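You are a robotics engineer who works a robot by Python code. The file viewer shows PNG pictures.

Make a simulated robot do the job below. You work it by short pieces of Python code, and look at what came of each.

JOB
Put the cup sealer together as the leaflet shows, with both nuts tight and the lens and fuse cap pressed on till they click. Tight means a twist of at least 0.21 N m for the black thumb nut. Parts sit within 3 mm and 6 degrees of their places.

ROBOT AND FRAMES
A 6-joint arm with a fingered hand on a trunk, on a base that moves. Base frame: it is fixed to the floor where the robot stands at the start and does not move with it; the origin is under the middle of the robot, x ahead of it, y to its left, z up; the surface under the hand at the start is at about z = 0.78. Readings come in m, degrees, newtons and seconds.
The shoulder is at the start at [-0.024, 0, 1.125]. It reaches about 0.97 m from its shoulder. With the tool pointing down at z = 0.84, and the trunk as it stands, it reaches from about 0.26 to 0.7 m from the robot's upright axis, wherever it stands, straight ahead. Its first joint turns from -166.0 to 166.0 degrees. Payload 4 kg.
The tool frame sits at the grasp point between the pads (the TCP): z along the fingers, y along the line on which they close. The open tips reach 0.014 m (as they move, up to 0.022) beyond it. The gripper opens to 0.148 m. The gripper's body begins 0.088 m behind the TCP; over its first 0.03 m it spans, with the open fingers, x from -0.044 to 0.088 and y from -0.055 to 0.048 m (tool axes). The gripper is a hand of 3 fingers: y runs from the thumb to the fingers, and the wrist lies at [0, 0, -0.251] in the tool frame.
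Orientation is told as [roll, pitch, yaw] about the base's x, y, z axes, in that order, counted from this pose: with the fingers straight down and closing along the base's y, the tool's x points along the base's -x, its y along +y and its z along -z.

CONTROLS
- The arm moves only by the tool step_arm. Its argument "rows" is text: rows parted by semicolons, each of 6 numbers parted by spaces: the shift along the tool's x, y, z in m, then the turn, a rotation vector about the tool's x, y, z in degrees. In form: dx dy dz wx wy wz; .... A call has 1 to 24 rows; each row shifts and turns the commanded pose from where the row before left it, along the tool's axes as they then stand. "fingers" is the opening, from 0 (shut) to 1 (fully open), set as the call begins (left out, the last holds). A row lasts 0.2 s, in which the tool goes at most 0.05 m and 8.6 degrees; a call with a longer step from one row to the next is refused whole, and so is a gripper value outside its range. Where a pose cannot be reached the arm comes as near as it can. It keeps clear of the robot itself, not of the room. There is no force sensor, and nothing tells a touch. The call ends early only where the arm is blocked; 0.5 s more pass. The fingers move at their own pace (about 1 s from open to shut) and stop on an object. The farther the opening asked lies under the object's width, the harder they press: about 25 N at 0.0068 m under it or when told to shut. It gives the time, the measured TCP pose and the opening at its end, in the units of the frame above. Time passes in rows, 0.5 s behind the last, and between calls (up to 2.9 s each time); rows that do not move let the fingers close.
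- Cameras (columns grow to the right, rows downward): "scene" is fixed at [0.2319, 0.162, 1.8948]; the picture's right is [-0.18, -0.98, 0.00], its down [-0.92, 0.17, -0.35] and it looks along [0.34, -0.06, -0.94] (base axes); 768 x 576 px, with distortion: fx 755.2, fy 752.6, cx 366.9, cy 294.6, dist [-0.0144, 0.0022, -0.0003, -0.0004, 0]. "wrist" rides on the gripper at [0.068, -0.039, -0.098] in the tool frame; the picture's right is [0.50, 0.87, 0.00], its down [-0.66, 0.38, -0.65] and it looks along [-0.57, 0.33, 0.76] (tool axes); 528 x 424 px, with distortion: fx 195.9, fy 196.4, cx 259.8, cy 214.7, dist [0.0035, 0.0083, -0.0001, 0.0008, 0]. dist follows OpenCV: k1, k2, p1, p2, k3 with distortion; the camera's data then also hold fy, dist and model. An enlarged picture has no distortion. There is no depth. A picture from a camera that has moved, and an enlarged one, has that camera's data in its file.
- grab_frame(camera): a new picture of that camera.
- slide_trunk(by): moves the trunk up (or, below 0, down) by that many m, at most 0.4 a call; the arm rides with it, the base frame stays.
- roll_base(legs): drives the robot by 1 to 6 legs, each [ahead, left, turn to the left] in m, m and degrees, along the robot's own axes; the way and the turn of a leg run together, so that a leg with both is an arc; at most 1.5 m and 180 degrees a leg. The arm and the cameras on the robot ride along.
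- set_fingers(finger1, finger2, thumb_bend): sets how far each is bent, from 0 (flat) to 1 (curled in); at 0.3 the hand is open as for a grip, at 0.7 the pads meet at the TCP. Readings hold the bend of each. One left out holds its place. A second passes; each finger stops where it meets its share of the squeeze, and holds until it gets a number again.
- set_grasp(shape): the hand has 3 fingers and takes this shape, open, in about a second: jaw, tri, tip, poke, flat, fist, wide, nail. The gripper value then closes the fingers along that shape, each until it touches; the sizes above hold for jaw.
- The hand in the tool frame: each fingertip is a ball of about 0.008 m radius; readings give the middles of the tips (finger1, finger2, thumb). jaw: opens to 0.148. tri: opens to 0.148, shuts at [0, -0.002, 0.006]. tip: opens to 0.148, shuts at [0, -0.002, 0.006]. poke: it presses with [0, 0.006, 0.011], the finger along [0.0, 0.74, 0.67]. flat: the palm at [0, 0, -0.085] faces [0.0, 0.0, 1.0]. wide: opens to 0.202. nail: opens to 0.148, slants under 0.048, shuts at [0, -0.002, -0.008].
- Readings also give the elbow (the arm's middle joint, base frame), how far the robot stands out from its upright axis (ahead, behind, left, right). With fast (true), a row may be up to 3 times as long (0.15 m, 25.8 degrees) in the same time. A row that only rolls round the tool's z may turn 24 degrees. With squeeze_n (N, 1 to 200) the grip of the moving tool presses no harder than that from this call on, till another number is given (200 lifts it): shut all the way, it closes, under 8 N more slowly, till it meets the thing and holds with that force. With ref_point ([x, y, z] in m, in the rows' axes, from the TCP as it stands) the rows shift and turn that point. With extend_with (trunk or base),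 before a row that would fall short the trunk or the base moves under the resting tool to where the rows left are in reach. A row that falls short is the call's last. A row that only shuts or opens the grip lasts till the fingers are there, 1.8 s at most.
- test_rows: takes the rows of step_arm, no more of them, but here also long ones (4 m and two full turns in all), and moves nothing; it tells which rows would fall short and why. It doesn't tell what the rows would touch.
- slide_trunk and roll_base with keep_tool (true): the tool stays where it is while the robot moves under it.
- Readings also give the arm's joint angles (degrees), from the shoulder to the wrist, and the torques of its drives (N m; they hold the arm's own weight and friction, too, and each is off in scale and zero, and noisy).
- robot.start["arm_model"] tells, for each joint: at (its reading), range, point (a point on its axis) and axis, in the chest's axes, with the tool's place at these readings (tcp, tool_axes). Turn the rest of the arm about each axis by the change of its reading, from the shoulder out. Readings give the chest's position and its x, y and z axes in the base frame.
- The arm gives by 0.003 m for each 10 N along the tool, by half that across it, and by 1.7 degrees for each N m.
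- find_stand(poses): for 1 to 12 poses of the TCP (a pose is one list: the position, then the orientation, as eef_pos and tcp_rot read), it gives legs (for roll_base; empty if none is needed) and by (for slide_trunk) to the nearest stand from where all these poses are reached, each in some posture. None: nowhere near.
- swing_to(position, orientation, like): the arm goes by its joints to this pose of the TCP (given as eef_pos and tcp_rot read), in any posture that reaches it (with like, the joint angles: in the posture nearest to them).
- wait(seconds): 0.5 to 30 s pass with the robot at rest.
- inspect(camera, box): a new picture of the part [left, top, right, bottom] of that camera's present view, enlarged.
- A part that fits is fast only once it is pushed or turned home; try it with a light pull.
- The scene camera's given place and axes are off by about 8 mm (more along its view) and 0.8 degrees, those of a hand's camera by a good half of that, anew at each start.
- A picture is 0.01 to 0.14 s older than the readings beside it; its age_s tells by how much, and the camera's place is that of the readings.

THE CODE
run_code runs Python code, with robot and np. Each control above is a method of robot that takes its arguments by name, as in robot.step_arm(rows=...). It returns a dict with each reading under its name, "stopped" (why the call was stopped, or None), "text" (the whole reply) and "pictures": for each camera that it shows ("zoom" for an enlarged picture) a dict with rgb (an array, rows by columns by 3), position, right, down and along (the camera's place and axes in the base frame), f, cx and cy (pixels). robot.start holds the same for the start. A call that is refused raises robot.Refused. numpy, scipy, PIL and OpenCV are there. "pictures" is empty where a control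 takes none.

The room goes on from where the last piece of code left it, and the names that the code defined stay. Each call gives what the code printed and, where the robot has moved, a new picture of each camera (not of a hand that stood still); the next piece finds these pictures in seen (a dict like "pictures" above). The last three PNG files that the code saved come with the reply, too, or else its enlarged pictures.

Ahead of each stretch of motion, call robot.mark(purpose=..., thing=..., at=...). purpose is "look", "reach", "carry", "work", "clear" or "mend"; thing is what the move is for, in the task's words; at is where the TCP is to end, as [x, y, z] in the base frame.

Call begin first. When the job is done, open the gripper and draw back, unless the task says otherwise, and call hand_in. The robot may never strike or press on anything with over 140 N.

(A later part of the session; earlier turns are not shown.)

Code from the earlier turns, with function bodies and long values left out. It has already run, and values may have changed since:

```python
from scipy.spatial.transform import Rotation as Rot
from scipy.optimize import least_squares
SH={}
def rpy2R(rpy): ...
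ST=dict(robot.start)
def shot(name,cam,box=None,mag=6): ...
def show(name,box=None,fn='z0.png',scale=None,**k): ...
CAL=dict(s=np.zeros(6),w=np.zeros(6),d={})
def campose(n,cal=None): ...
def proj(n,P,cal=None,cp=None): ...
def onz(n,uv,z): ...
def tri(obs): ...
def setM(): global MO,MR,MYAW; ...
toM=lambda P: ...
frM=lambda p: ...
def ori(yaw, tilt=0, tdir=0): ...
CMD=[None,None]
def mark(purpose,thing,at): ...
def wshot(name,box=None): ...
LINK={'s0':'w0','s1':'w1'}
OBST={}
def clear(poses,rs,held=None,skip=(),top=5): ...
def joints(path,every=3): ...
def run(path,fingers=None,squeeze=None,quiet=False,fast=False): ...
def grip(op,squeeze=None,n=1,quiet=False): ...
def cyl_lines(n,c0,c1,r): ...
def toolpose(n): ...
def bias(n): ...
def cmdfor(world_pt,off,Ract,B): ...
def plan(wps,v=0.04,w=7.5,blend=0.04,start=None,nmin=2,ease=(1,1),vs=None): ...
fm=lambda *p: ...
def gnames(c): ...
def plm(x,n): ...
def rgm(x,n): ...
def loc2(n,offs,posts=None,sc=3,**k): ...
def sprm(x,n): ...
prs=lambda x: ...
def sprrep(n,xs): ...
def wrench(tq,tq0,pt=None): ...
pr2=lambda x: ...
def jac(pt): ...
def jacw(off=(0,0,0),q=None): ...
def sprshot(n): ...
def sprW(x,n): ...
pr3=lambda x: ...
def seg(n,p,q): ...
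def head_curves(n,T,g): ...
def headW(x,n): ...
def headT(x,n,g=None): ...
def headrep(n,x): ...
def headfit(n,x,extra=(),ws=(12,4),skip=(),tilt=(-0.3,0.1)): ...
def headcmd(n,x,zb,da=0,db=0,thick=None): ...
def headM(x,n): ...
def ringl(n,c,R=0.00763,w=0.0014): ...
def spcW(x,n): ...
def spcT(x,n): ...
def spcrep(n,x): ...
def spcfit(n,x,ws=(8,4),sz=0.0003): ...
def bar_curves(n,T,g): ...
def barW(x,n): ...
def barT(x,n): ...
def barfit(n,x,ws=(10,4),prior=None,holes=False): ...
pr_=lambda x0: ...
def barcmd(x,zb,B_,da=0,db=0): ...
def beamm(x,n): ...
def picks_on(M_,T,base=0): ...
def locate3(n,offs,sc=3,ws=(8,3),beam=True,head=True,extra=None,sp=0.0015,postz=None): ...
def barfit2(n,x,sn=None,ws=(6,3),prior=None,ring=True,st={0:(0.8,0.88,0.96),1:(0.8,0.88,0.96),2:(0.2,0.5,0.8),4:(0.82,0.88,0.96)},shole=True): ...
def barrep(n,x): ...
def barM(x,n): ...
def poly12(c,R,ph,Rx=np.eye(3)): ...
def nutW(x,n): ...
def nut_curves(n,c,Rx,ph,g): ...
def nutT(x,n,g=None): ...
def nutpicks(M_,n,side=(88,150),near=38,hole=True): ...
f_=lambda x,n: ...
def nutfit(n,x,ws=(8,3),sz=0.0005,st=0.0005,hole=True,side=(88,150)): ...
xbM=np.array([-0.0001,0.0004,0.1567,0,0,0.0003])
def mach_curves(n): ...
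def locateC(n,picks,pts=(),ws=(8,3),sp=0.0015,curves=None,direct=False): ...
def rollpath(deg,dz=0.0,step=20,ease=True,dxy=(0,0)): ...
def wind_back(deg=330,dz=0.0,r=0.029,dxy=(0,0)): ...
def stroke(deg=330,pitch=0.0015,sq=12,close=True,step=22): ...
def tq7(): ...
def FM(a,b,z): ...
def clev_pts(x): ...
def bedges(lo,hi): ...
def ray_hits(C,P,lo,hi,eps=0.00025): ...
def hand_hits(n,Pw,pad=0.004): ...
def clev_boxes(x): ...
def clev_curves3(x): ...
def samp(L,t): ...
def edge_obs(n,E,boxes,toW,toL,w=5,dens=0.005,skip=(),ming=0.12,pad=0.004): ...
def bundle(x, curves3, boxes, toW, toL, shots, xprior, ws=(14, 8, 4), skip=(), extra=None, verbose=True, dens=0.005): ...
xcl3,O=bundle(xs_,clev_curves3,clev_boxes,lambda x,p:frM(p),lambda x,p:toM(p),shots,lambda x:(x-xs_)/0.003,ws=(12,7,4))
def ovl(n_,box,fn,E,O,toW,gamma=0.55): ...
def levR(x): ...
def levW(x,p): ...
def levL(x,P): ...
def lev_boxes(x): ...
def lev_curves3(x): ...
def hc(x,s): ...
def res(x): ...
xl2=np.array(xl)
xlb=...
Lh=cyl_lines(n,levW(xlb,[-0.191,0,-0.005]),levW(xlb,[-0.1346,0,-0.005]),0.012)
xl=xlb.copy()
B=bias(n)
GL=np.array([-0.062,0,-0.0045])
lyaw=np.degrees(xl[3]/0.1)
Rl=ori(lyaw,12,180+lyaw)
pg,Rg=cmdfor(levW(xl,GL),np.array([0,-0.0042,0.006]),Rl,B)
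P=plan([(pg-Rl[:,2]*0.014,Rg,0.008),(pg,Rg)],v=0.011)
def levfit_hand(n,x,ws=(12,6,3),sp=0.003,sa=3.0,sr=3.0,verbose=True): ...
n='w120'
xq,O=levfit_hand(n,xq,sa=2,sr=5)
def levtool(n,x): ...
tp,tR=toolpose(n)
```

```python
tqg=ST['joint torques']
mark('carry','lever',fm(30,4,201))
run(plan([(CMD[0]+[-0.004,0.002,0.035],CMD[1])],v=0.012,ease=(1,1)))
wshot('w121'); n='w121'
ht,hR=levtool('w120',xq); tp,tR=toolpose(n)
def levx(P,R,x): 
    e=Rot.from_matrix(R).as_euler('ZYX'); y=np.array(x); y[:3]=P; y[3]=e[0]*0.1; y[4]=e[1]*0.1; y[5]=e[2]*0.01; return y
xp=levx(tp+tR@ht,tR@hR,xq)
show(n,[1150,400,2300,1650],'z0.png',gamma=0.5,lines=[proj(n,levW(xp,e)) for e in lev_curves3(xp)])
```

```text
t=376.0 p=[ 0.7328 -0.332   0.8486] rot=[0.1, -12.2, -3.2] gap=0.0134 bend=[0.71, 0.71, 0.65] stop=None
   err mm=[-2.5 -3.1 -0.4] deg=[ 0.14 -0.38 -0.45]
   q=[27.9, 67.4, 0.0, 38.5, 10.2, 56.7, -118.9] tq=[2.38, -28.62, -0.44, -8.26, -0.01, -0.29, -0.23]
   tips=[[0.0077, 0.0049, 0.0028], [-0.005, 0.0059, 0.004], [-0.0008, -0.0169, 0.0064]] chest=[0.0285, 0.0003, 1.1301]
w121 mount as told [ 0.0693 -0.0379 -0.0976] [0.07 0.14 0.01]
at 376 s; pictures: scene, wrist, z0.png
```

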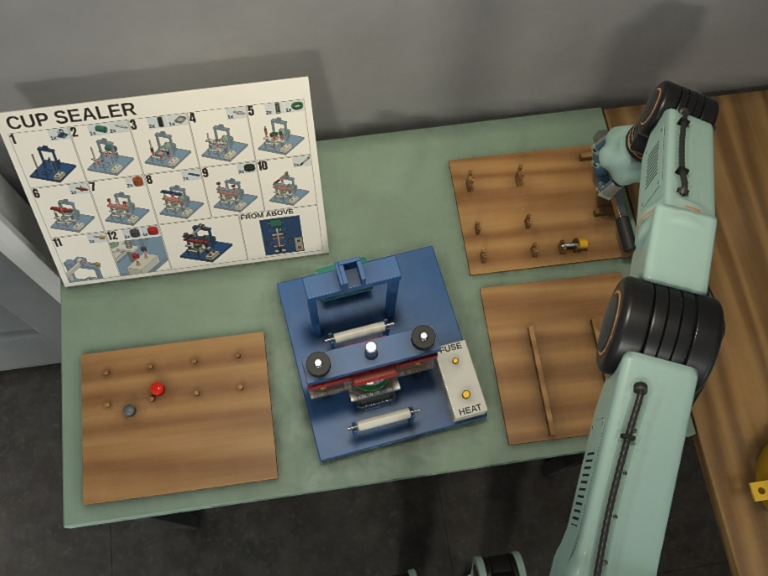

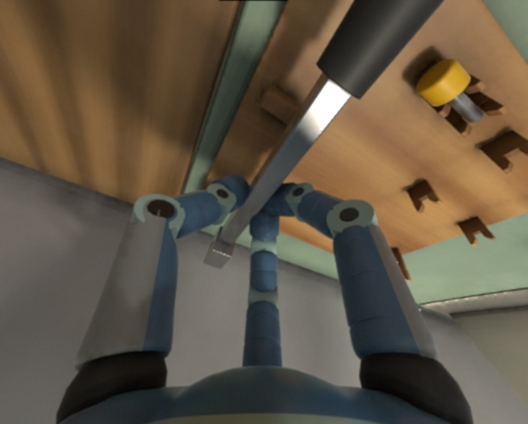

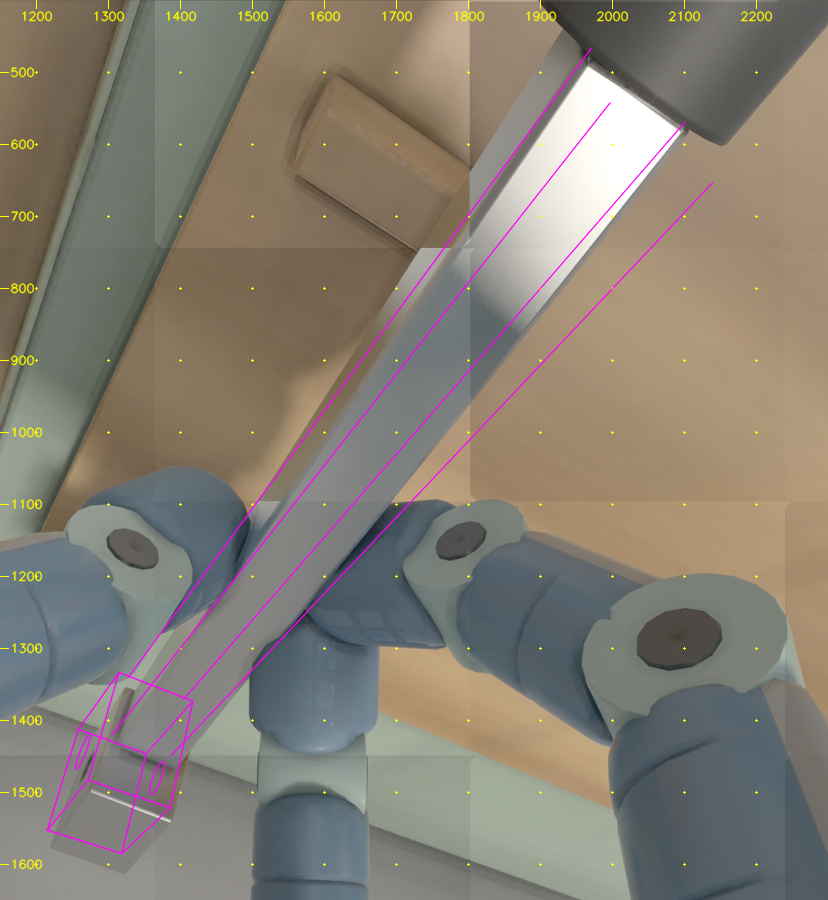

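```python
shot('s121','scene',[500,80,700,300]); LINK['s121']='w121'
show(n,[1180,1300,1480,1650],'z0.png',gamma=0.5)
show(n,[1800,300,2300,800],'z1.png',gamma=0.5)
show('s121',[3400,700,3950,1600],'z2.png',gamma=0.6,lines=[proj('s121',levW(xp,e)) for e in lev_curves3(xp)])
```

```text
at 376 s; pictures: z0.png, z1.png, z2.png
```

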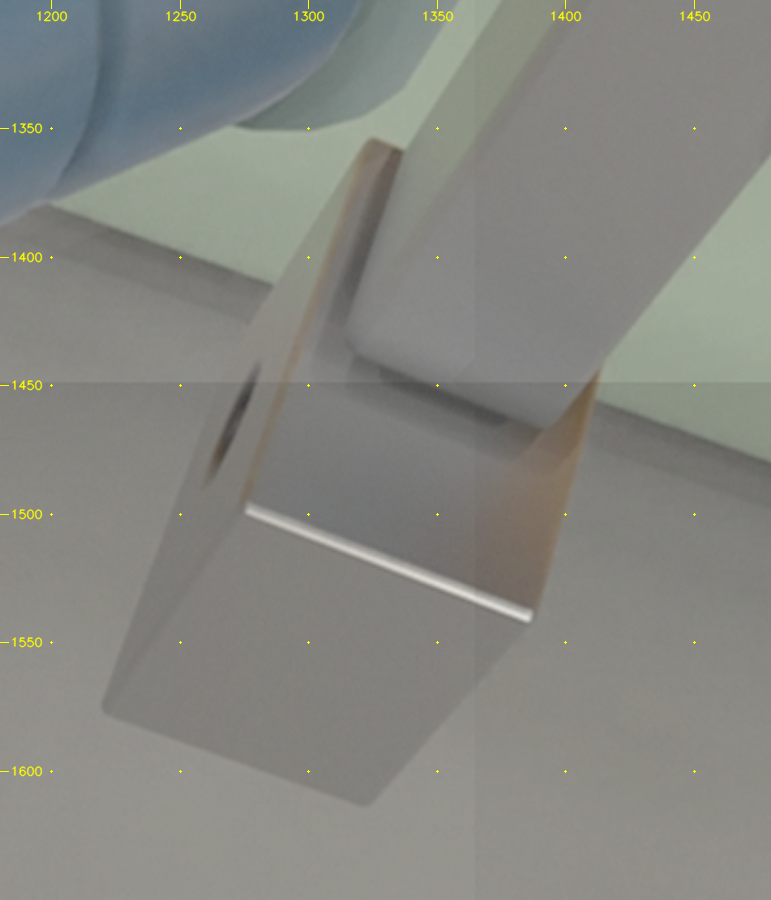

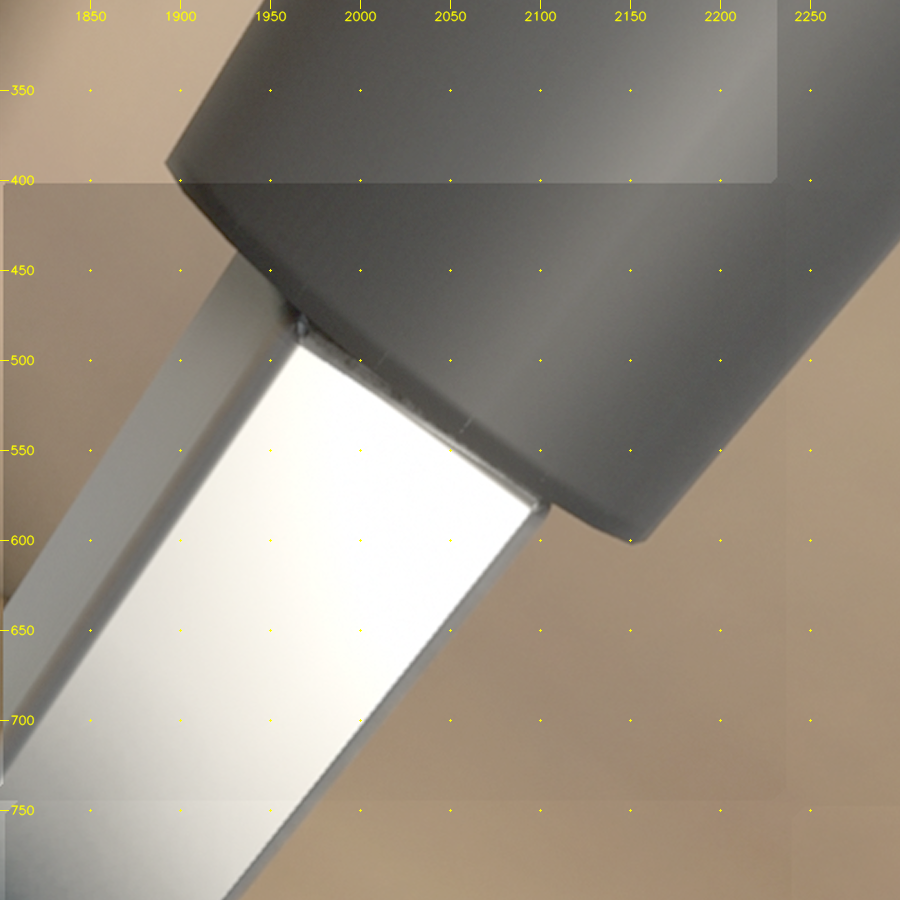

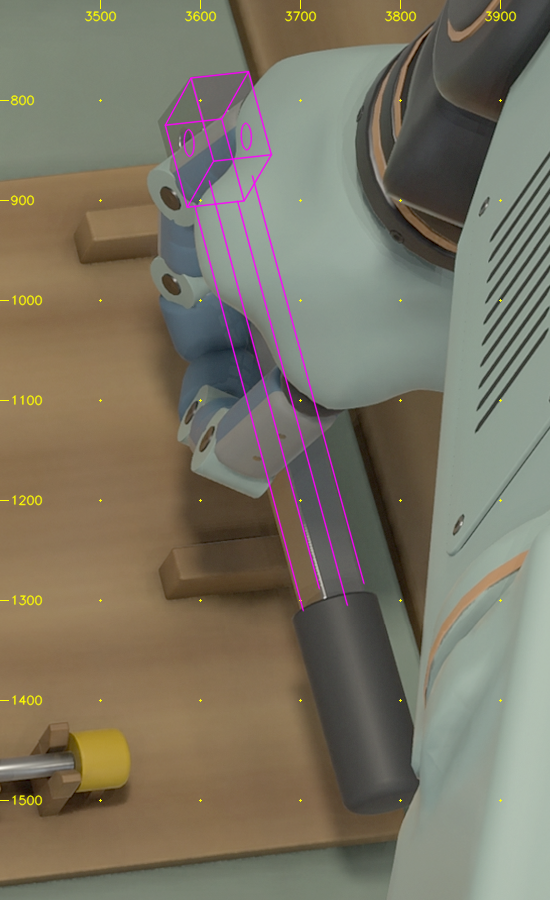

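```python
def lev_corner_fit(n,x,cs,pts=()):
    x0=x.copy()
    def res(y):
        xx=np.r_[y,x0[6:]]
        r=[np.ravel(proj(n,levW(xx,hc(xx,s))))-q for s,q in cs]+[np.ravel(proj(n,levW(xx,p)))-q for p,q in pts]
        return np.r_[np.concatenate(r)/2,(y-x0[:6])/np.r_[[0.01]*3,0.02,0.02,0.002]]
    s=least_squares(res,x0[:6],x_scale=1e-3); print(s.fun[:-6].round(1)); return np.r_[s.x,x0[6:]]
SE_R=levL(xq,tri([('w120',(2010,556))]) if False else onz('w120',(2008,556),levW(xq,[-0.134,0,0.0016])[2])); SE_L=levL(xq,onz('w120',(2141,655),levW(xq,[-0.134,0,0.0016])[2])); print(SE_R*1e3,SE_L*1e3)
xa=lev_corner_fit(n,xp,[((-1,-1,1),(1274,1497)),((-1,1,1),(1389,1540)),((1,-1,1),(1218,1577)),((1,1,1),(1323,1615)),((-1,-1,-1),(1324,1353))],[(SE_R,(1961,484)),(SE_L,(2105,585))])
xa,O=levfit_hand(n,xa,ws=(8,4,3),sa=2,sr=3)
tp,tR=toolpose(n); print('grip point in tool',(tR.T@(levW(xa,GL)-tp)*1e3).round(2),'ypr',np.degrees([xa[3]/0.1,xa[4]/0.1,xa[5]/0.01]))
print('tips in lever frame',(levL(xa,tp+np.array(SH[n]['st']['fingertips'])@tR.T)*1e3).round(1))
tp0,tR0=toolpose('w120'); print('before',(levL(xq,tp0+np.array(SH['w120']['st']['fingertips'])@tR0.T)*1e3).round(1))
show(n,[1150,400,2300,1650],'z0.png',gamma=0.5,lines=[proj(n,levW(xa,e)) for e in lev_curves3(xa)])
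print(np.array(ST['joint torques'])-tqg, jacw())
```

```text
[-134.3806   -4.8232    1.5889] [-134.5827    6.1088    1.6128]
[-0.8 -0.  -0.5  0.6  0.6 -0.1  0.5 -0.3  0.  -0.1  0.6  0.5 -0.5 -0.5]
x [ 793.92 -339.47  851.94   -1.69   -5.32    0.65   12.85   12.84    7.89   11.8    11.81  134.6     5.92   11.42    1.61] 
sd [0.59 0.1  0.27 0.15 0.43 0.04 0.02 0.02 0.02 0.02 0.02 0.02 0.02 0.02 0.02]
w121 64 [-0.  0.  0.] [-0.  0.  0.]
grip point in tool [ 1.13 -6.16  4.29] ypr [-0.9711 -3.0454  3.748 ]
tips in lever frame [[-68.3  11.3  -4.8]
 [-55.5  11.9  -4. ]
 [-60.2 -10.9  -5.6]]
before [[-75.1  14.3  -8.5]
 [-49.2  13.2  -4.7]
 [-59.6 -11.9  -5.3]]
[-0.42 -0.65 -0.18 -1.1   0.14 -0.02  0.02] (array([[-0.3282, -0.2656, -0.3132,  0.1091, -0.2075,  0.    ],
       [-0.706 ,  0.0865,  0.1374,  0.1776,  0.133 ,  0.    ],
       [ 0.0438, -0.7503, -0.3805,  0.0214, -0.0458,  0.    ]]), array([[-0.1324,  0.463 ,  0.463 ,  0.8066,  0.5208,  0.2091],
       [-0.0001,  0.8842,  0.8842, -0.4493,  0.8476, -0.0106],
       [-0.9912, -0.0619, -0.0619, -0.384 ,  0.1022, -0.9778]]))
at 376 s; pictures: z0.png
```

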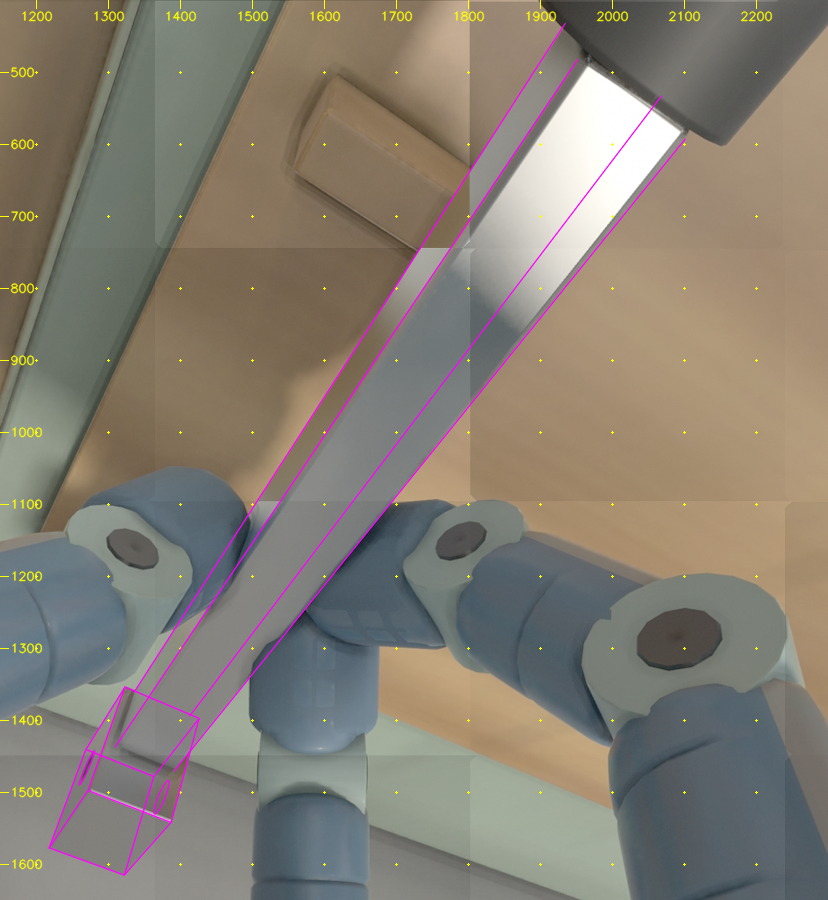

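```python
for k in ['lhandle','lshaft','lhead','lblock']: OBST.pop(k,None)
ht,hR=levtool('w121',xa)
RMz=Rot.from_euler('z',MYAW if abs(MYAW)>1 else np.degrees(MYAW),degrees=True).as_matrix(); print(np.abs(RMz-MR).max())
def tool_for_lever(Pw,Rw,ht,hR):
    R=Rw@hR.T; return Pw-R@ht,R
pT,RT=tool_for_lever(fm(92.0,-0.2,199.8+31),MR,ht,hR)
pT=pT+[0.0012,0.0006,0]
print(pT,np.degrees(Rot.from_matrix(RT@rpy2R([0,0,0]).T).as_euler('xyz')))
heldL=np.array([[*(ht+hR@np.array([x,0,z])),r] for x,z,r in [(0.005,0,0.012),(-0.005,0,0.012)]+[(x,-0.005,0.0075) for x in np.arange(-0.13,-0.01,0.012)]+[(x,-0.005,0.011) for x in np.arange(-0.18,-0.13,0.01)]])
mixR=lambda A,B,t: Rot.from_rotvec(Rot.from_matrix(B@A.T).as_rotvec()*t).as_matrix()@A
P=plan([(CMD[0]+[-0.03,0.015,0.07],mixR(CMD[1],RT,0.15),0.04),(np.array([0.56,-0.10,1.065]),mixR(CMD[1],RT,0.7),0.10),(pT+[0,-0.005,0.028],RT,0.025),(pT,RT)],v=0.032,vs=[0.025,0.034,0.03,0.012])
joints(P); clear(P,[0.009,0.009,0.017],heldL)
pS,RS=tool_for_lever(fm(95.2,-0.2,199.8),MR,ht,hR)
clear([(pS,RS)],[0.009,0.009,0.017]); clear([(pS,RS)],0.029)
```

```text
2.220446049250313e-16
[0.5137 0.1084 1.0304] [-3.8149 -9.2814  3.1006]
22 rows; q end [-17.  10. 114. -12.  42. -67.] min [ -17.    7.   41.  -12.   42. -120.] max [ 28.  65. 114.  10.  57. -67.] maxstep [4. 6. 8. 2. 2. 5.] err 0.0
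clear: [('clevis', np.float64(7.1), 'held', 21), ('plunger', np.float64(30.8), 'held', 21), ('beam', np.float64(31.8), 'held', 21), ('pin', np.float64(45.5), 'held', 0), ('table', np.float64(52.4), 'held', 0)]
clear: [('plunger', np.float64(10.9), 'f12', 0), ('clevis', np.float64(19.1), 'f21', 0), ('bar', np.float64(28.5), 'f12', 0), ('beam', np.float64(29.5), 'f22', 0), ('nutLm', np.float64(40.8), 'f12', 0)]
clear: [('clevis', np.float64(6.4), 'f21', 0), ('plunger', np.float64(7.4), 'f12', 0), ('beam', np.float64(15.5), 'f22', 0), ('bar', np.float64(23.9), 'f12', 0), ('nutLm', np.float64(28.3), 'f12', 0)]
at 376 s; pictures: none, as the robot has not moved
```

```python
run(P)
wshot('w122'); shot('s122','scene',[250,200,520,480]); LINK['s122']='w122'
n='w122'; tp,tR=toolpose(n)
xp=levx(tp+tR@ht,tR@hR,xa)
Lv=lambda n,x:[proj(n,levW(x,e)) for e in lev_curves3(x)]
Cv=lambda n:[proj(n,frM(e)) for e in clev_curves3(xcl3)]
show(n,None,'z0.png',gamma=0.6,lines=Lv(n,xp)+mach_curves(n)[:10])
show(n,[900,1150,1700,1750],'z1.png',gamma=0.5,lines=Lv(n,xp)+Cv(n))
```

```text
t=380.8 p=[0.5133 0.1075 1.0291] rot=[-3.8, -9.5, 2.9] gap=0.0138 bend=[0.71, 0.71, 0.65] stop=None
   err mm=[-0.4 -0.9 -1.3] deg=[ 0.03 -0.22 -0.2 ]
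   q=[-17.2, 9.4, 0.0, 114.0, -12.4, 41.6, -67.0] tq=[0.42, -15.52, -0.39, -6.79, -0.17, -0.3, -0.27]
   tips=[[0.0075, 0.005, 0.0035], [-0.0038, 0.0062, 0.003], [-0.0008, -0.0169, 0.0064]] chest=[0.0279, -0.0008, 1.1302]
w122 mount as told [ 0.07   -0.04   -0.0984] [-0.07  0.08 -0.03]
at 381 s; pictures: scene, wrist, z0.png, z1.png
```

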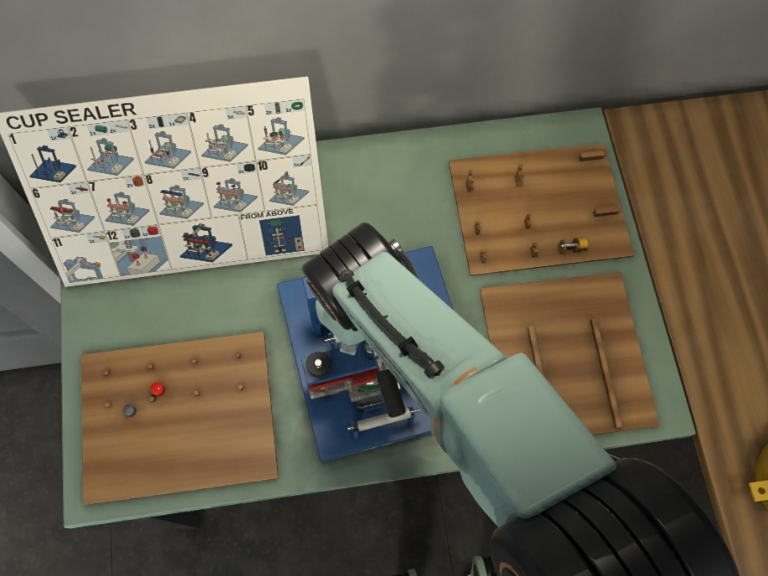

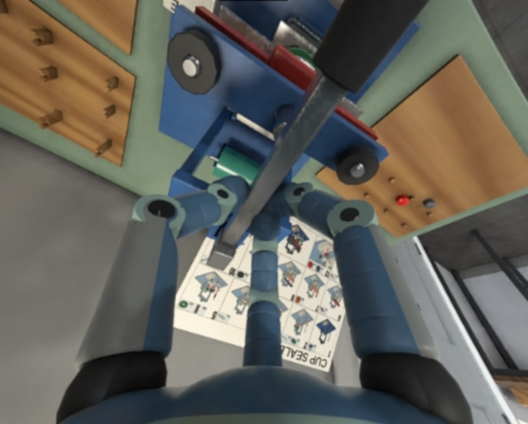

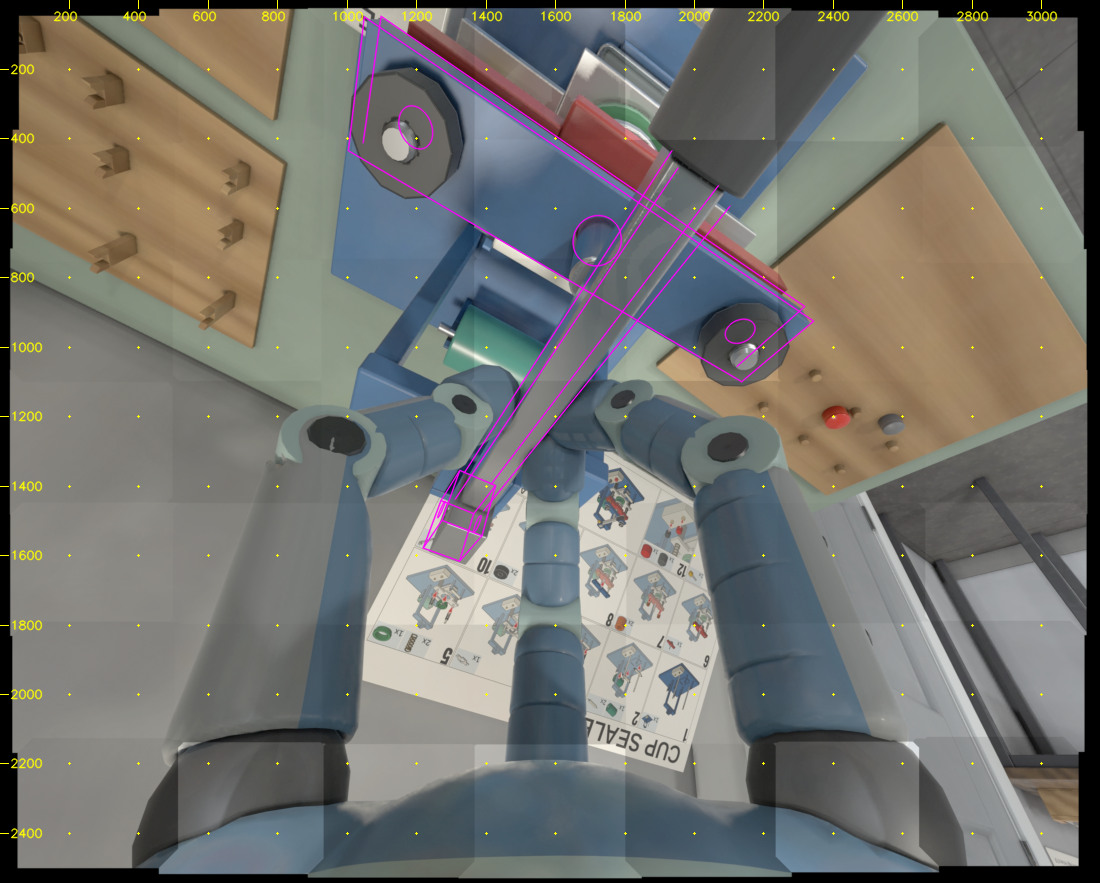

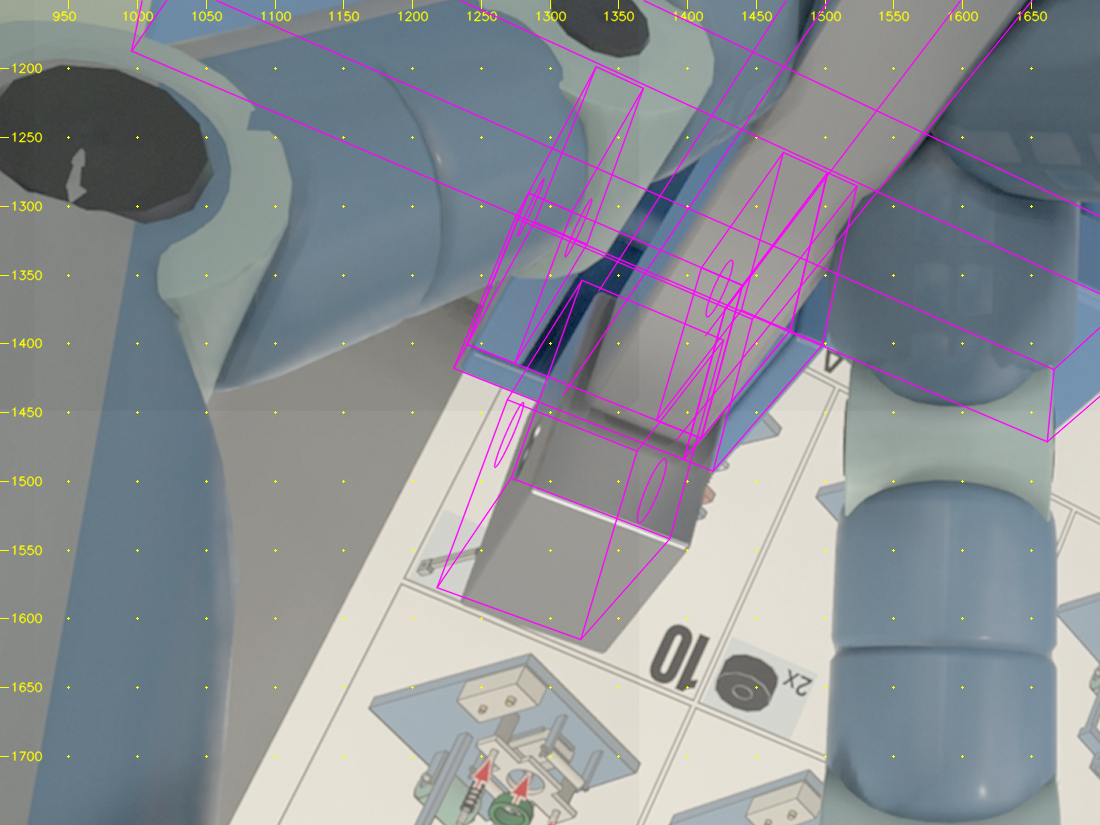

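```python
print(xbM*1e3)
def mach_boxes(x=None):
    return clev_boxes(xcl3)+[([-0.0178,-0.0897,0.1447],[0.0178,0.0897,0.1567]),([-0.011,0.059,0.157],[0.011,0.081,0.171]),([-0.011,-0.081,0.157],[0.011,-0.059,0.171]),([-0.006,-0.006,0.157],[0.007,0.007,0.187])]
def mach_E(x=None):
    E=clev_curves3(xcl3)+[np.array(e) for e in bedges([-0.0178,-0.0897,0.1447],[0.0178,0.0897,0.1567])]
    t=np.linspace(0,2*np.pi,33)
    for b in (0.06996,-0.06996): E.append(np.c_[0.0040*np.cos(t),b+0.0040*np.sin(t),np.full(33,0.1757)])
    return E
def lev_occl(n,x,Pw,pad=0.0015):
    C=levL(x,campose(n)[0]); Q=levL(x,Pw); h=np.zeros(len(Q),bool)
    B_=lev_boxes(x); B_[2]=([-0.192,-0.0105,-0.0155],[-0.134,0.0105,0.0055])
    for lo,hi in B_: h|=ray_hits(C,Q,lo,hi,eps=-pad)
    return h
def locateM(n,occl=None,ws=(14,7,4),sp=0.0015,sa=0.15,pts=(),skip=(),pad=0.003):
    d=np.array(CAL['d'].get(n,np.zeros(6)),float); E=mach_E()
    for w in ws:
        CAL['d'][n]=d; O=edge_obs(n,E,mach_boxes(),frM,toM,w=w,dens=0.004,skip=skip,pad=pad)
        P=frM(np.array([samp(E[i],t) for i,t,_,_ in O]))
        if occl is not None: k=~occl(P); O=[o for o,kk in zip(O,k) if kk]; P=P[k]
        Q=np.array([o[2] for o in O]); N=np.array([o[3] for o in O])
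        def res(d):
            CAL['d'][n]=d; r=((proj(n,P)-Q)*N).sum(1); r=np.sign(r)*np.sqrt(np.log1p((r/1.5)**2))
            return np.r_[r,np.concatenate([(np.ravel(proj(n,p))-q)/1.0 for p,q in pts]) if len(pts) else [],d[:3]/sp,d[3:]/np.radians(sa)]
        s=least_squares(res,d,x_scale=1e-3); d=s.x
    CAL['d'][n]=d; sd=np.sqrt(np.diag(np.linalg.inv(s.jac.T@s.jac))); B_=bias(n)
    print(n,len(O),'obs d',(d[:3]*1e3).round(2),np.degrees(d[3:]).round(2),'sd',(sd[:3]*1e3).round(2),'bias',(B_[0]*1e3).round(2),np.degrees(Rot.from_matrix(B_[1]).as_rotvec()).round(2),'med',np.median(np.abs(((proj(n,P)-Q)*N).sum(1))).round(2))
    return {n:O}
show(n,[1850,350,2200,650],'z0.png',gamma=0.5)
show(n,[1200,1330,1480,1650],'z1.png',gamma=0.5)
```

```text
[ -0.1   0.4 156.7   0.    0.    0.3]
at 381 s; pictures: z0.png, z1.png
```

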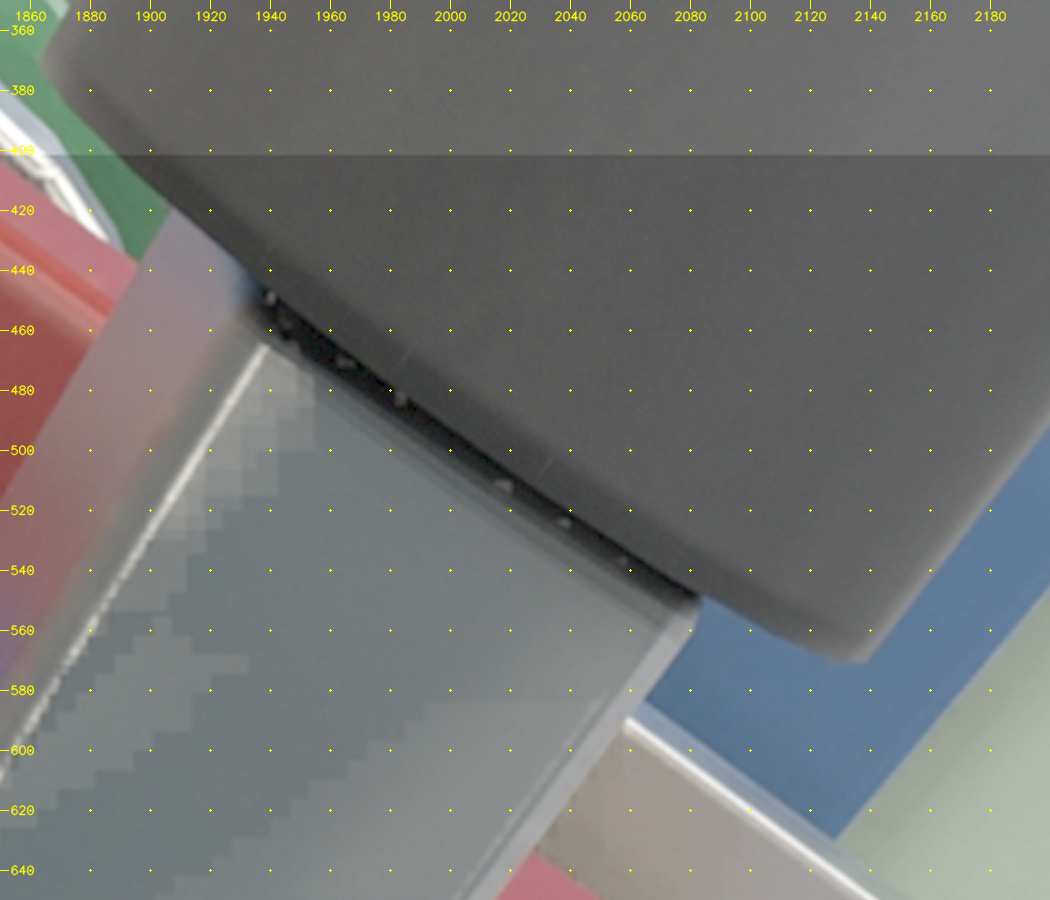

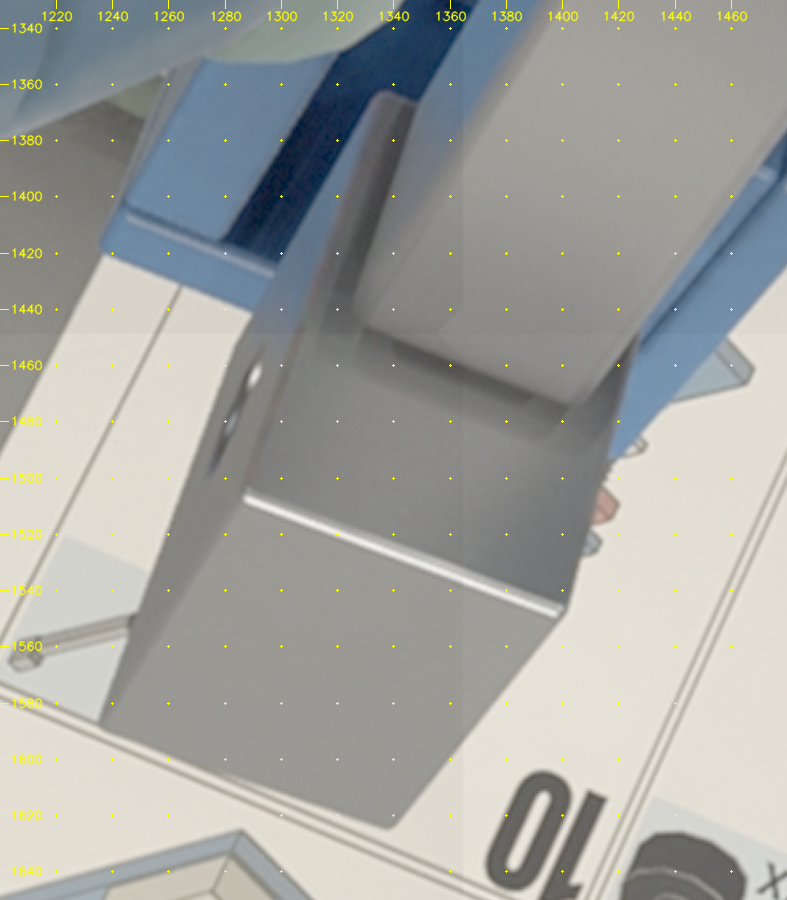

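```python
xb=lev_corner_fit(n,xp,[((-1,-1,1),(1286,1506)),((-1,1,1),(1403,1547)),((1,-1,1),(1234,1589)),((1,1,1),(1339,1626)),((-1,-1,-1),(1335,1361))],[(SE_R,(1934,456)),(SE_L,(2081,559))])
xb,O=levfit_hand(n,xb,ws=(8,4,3),sa=2,sr=3)
ht,hR=levtool(n,xb)
OM=locateM(n,occl=lambda P:lev_occl(n,xb,P))
def lev_report(n,ht,hR,x):
    tp,tR=toolpose(n); y=levx(tp+tR@ht,tR@hR,x); e=np.degrees(Rot.from_matrix(MR.T@levR(y)).as_euler('ZYX'))
    print('hole in M',(toM(y[:3])*1e3).round(2),'yaw,pitch,roll',e.round(2),'shaft over plunger',(toM(levW(y,[-0.095,0,-0.0118]))*1e3).round(2)); return y
xb2=lev_report(n,ht,hR,xb)
tp,tR=toolpose(n); print('tips in lever frame',(levL(xb2,tp+np.array(SH[n]['st']['fingertips'])@tR.T)*1e3).round(1))
E_=mach_E()
show(n,[950,100,2450,1650],'z0.png',gamma=0.6,lines=[proj(n,frM(e)) for e in E_[-14:]]+[np.array([q-nn*5,q+nn*5]) for _,_,q,nn in OM[n]])
show(n,[1150,1230,1720,1650],'z1.png',gamma=0.5,lines=Lv(n,xb2)+Cv(n))
```

```text
[-0.8 -0.2 -0.9  0.7  0.4 -0.3  0.6 -0.5  0.   0.4  0.1  2.1  0.2 -2.2]
x [ 574.72  108.21 1030.63   11.07   -1.57    0.03   12.85   12.84    7.89   11.8    11.81  134.6     5.91   11.42    1.61] 
sd [0.62 0.16 0.33 0.12 0.44 0.04 0.02 0.02 0.02 0.02 0.02 0.02 0.02 0.02 0.02]
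w122 63 [-0. -0.  0.] [0. 0. 0.]
w122 83 obs d [-1.18 -1.17  0.62] [ 0.15 -0.19  0.1 ] sd [0.1  0.11 0.1 ] bias [-1.53 -2.1  -0.66] [ 0.18 -0.4  -0.1 ] med 1.05
hole in M [ 91.49   0.52 231.37] yaw,pitch,roll [ 1.74 -1.1   0.31] shaft over plunger [ -3.23  -2.3  217.75]
tips in lever frame [[-67.7  11.2  -5.5]
 [-56.5  11.8  -3.4]
 [-60.6 -11.3  -5.6]]
at 381 s; pictures: z0.png, z1.png
```

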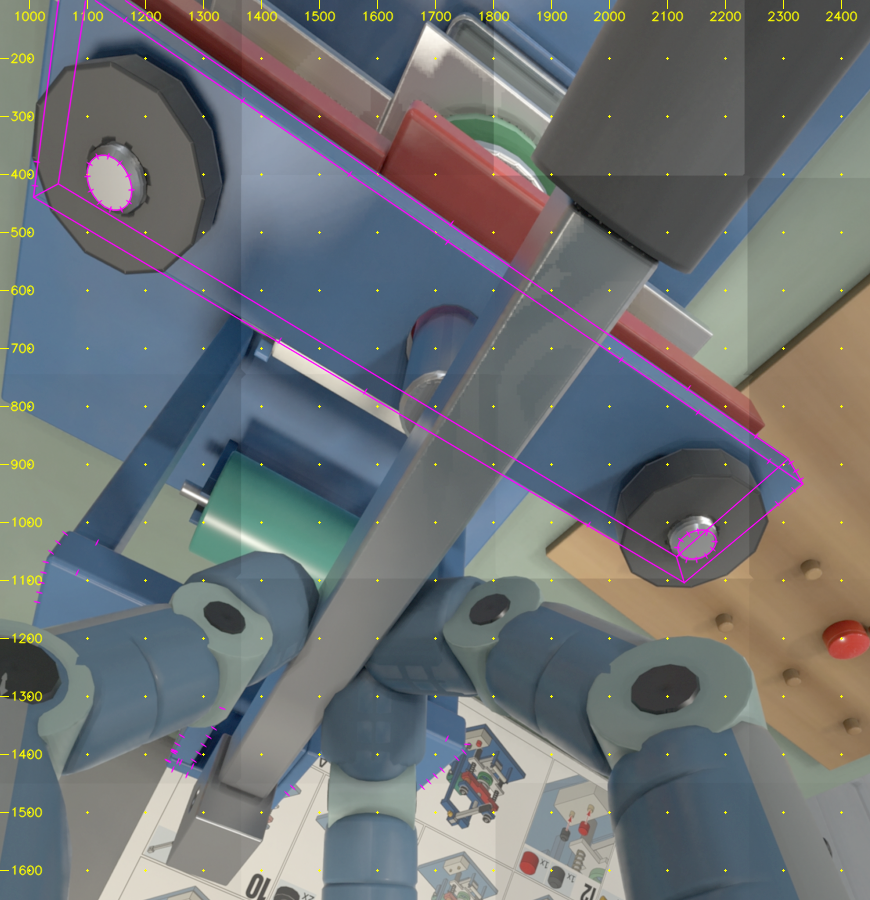

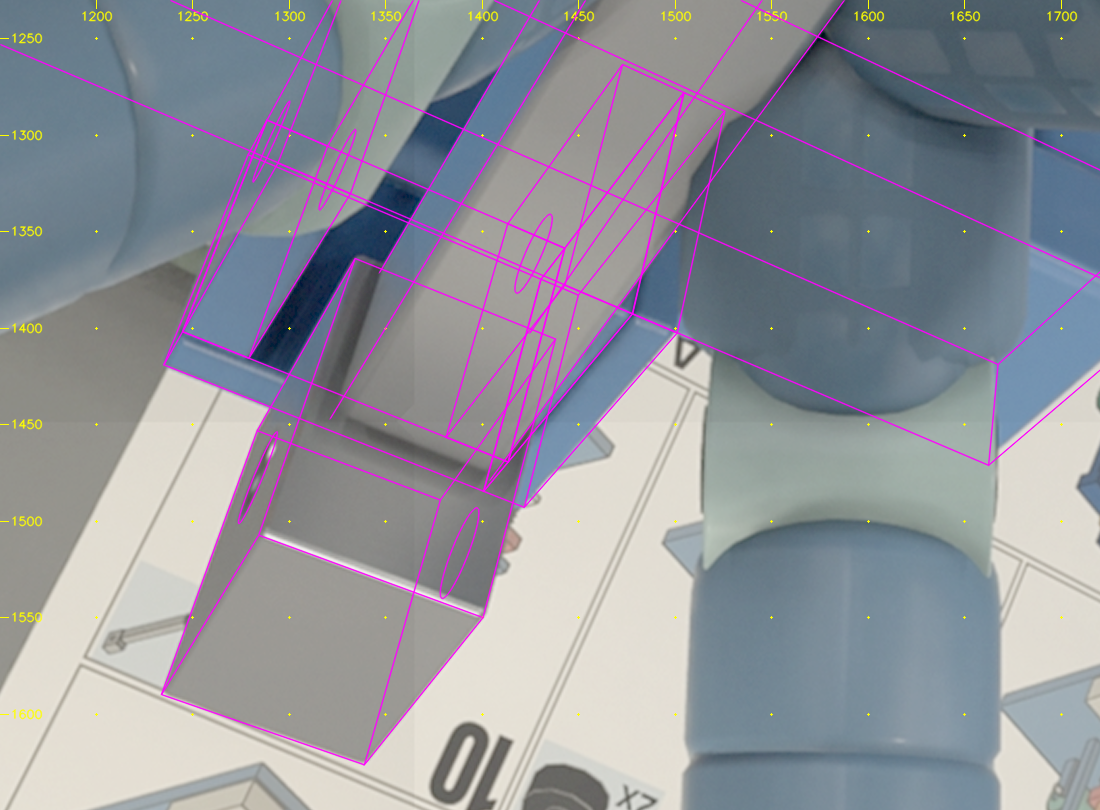

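```python
def cmd_lever(a,b,z,ht,hR,B,pitch=0.0):
    p,R=tool_for_lever(fm(a,b,z),MR@Rot.from_euler('y',pitch,degrees=True).as_matrix(),ht,hR); return p-B[0],B[1].T@R
B=bias(n)
p1,R1=cmd_lever(92.5,-0.2,225.0,ht,hR,B)
print((p1-CMD[0])*1e3)
run(plan([(p1,R1)],v=0.003,w=0.8))
def lever_look(name):
    global ht,hR,xb,n
    n=name; wshot(n); tp,tR=toolpose(n)
    xb,O=levfit_hand(n,levx(tp+tR@ht,tR@hR,xb),ws=(14,7,4,3),sa=2,sr=3,verbose=False); ht,hR=levtool(n,xb)
    locateM(n,occl=lambda P:lev_occl(n,xb,P))
    y=lev_report(n,ht,hR,xb)
    show(n,[1100,1230,1720,1750],'z1.png',gamma=0.5,lines=Lv(n,y)+Cv(n)); show(n,[1100,1230,1720,1750],'z2.png',gamma=0.5)
    return y
y=lever_look('w123')
```

```text
[ 1.05    1.2263 -5.229 ]
t=382.0 p=[0.5137 0.1081 1.0243] rot=[-4.0, -8.1, 1.5] gap=0.0138 bend=[0.71, 0.71, 0.65] stop=None
   err mm=[-1.  -1.6 -0.9] deg=[0.2  0.11 0.12]
   q=[-17.4, 11.0, 0.0, 112.7, -12.5, 43.0, -65.2] tq=[-0.42, -15.41, -0.69, -7.06, -0.17, -0.15, -0.24]
   tips=[[0.0075, 0.005, 0.0035], [-0.0038, 0.0062, 0.003], [-0.0008, -0.0169, 0.0064]] chest=[0.0279, -0.001, 1.1302]
w123 mount as told [ 0.0689 -0.0386 -0.0968] [ 0.17 -0.05  0.02]
w123 104 obs d [-0.16 -0.6  -0.3 ] [ 0.19 -0.44  0.04] sd [0.09 0.09 0.09] bias [-1.16 -2.16 -1.15] [ 0.39 -0.34  0.15] med 1.27
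hole in M [ 92.97  -0.07 224.33] yaw,pitch,roll [0.2  0.14 0.08] shaft over plunger [ -2.05  -0.38 212.76]
at 382 s; pictures: scene, wrist, z1.png, z2.png
```

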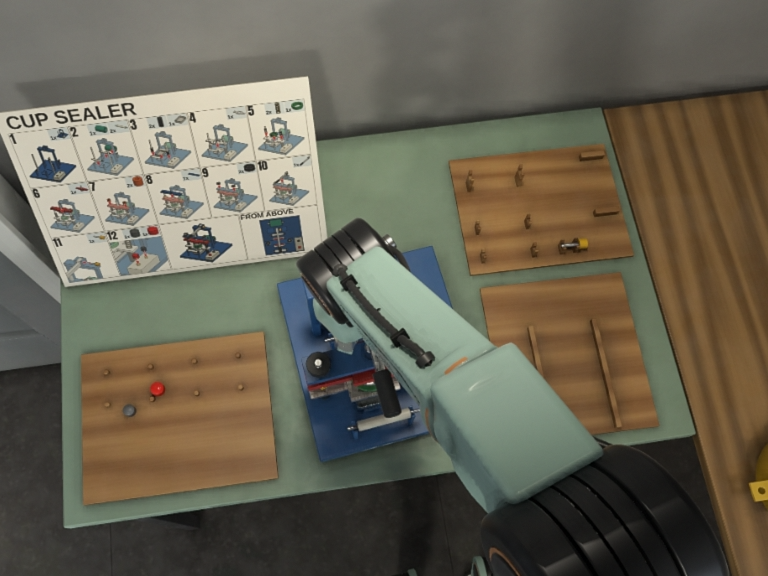

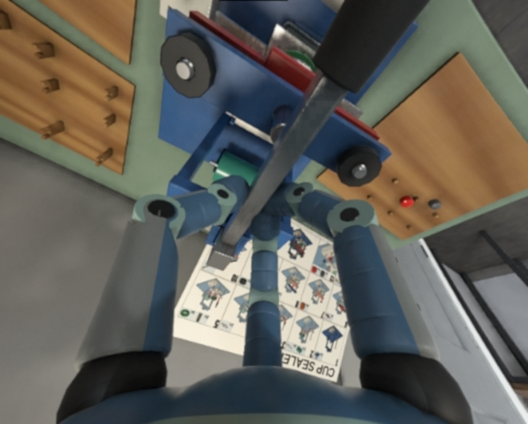

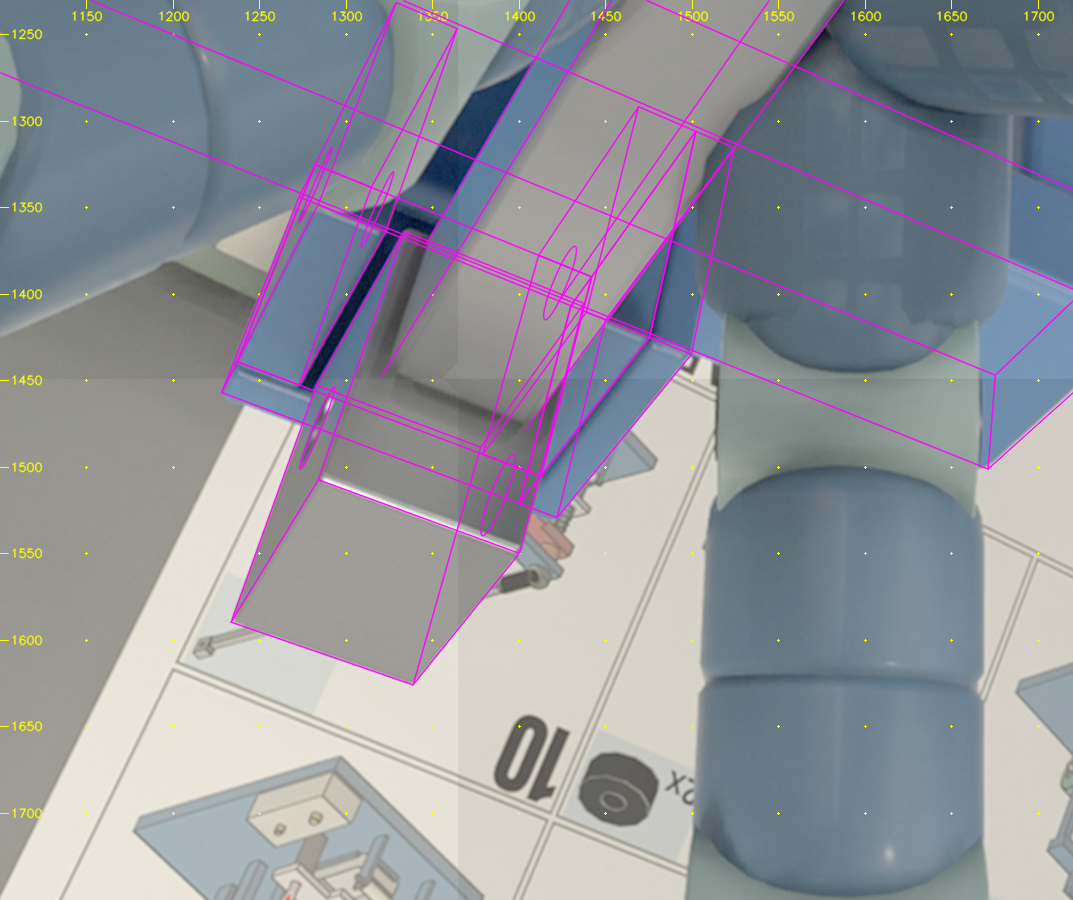

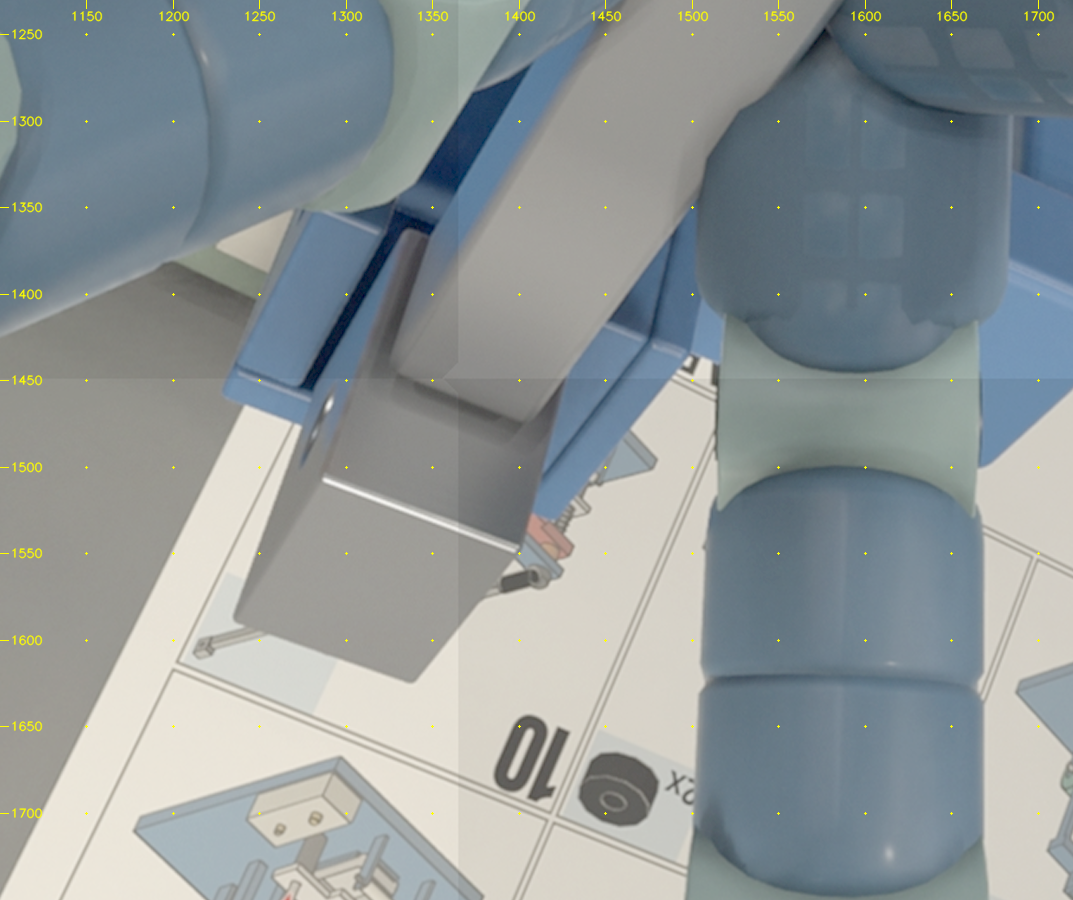

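```python
p0=CMD[0].copy()
run(plan([(p0+[0,0,-0.005],CMD[1],0.002),(p0+[0,0,-0.0225],CMD[1])],vs=[0.002,0.005]))
y=lever_look('w124')
```

```text
t=383.9 p=[0.5142 0.1086 1.0016] rot=[-4.0, -8.2, 1.5] gap=0.0138 bend=[0.71, 0.71, 0.65] stop=None
   err mm=[-0.5 -1.1 -1.1] deg=[0.2  0.01 0.12]
   q=[-17.3, 13.0, 0.0, 114.0, -13.2, 39.7, -64.3] tq=[0.1, -16.06, -0.3, -6.42, -0.24, -0.25, -0.19]
   tips=[[0.0075, 0.005, 0.0035], [-0.0038, 0.0062, 0.003], [-0.0008, -0.0169, 0.0064]] chest=[0.0279, -0.0009, 1.1302]
w124 mount as told [ 0.0699 -0.0387 -0.0979] [0.09 0.05 0.13]
w124 142 obs d [-0.23 -1.23  0.5 ] [ 0.14 -0.37  0.01] sd [0.05 0.05 0.07] bias [-0.74 -2.29 -0.55] [ 0.34 -0.36  0.13] med 1.11
hole in M [ 90.01  -0.8  205.17] yaw,pitch,roll [-0.12 -1.56  0.71] shaft over plunger [ -4.63  -0.45 190.79]
at 384 s; pictures: scene, wrist, z1.png, z2.png
```

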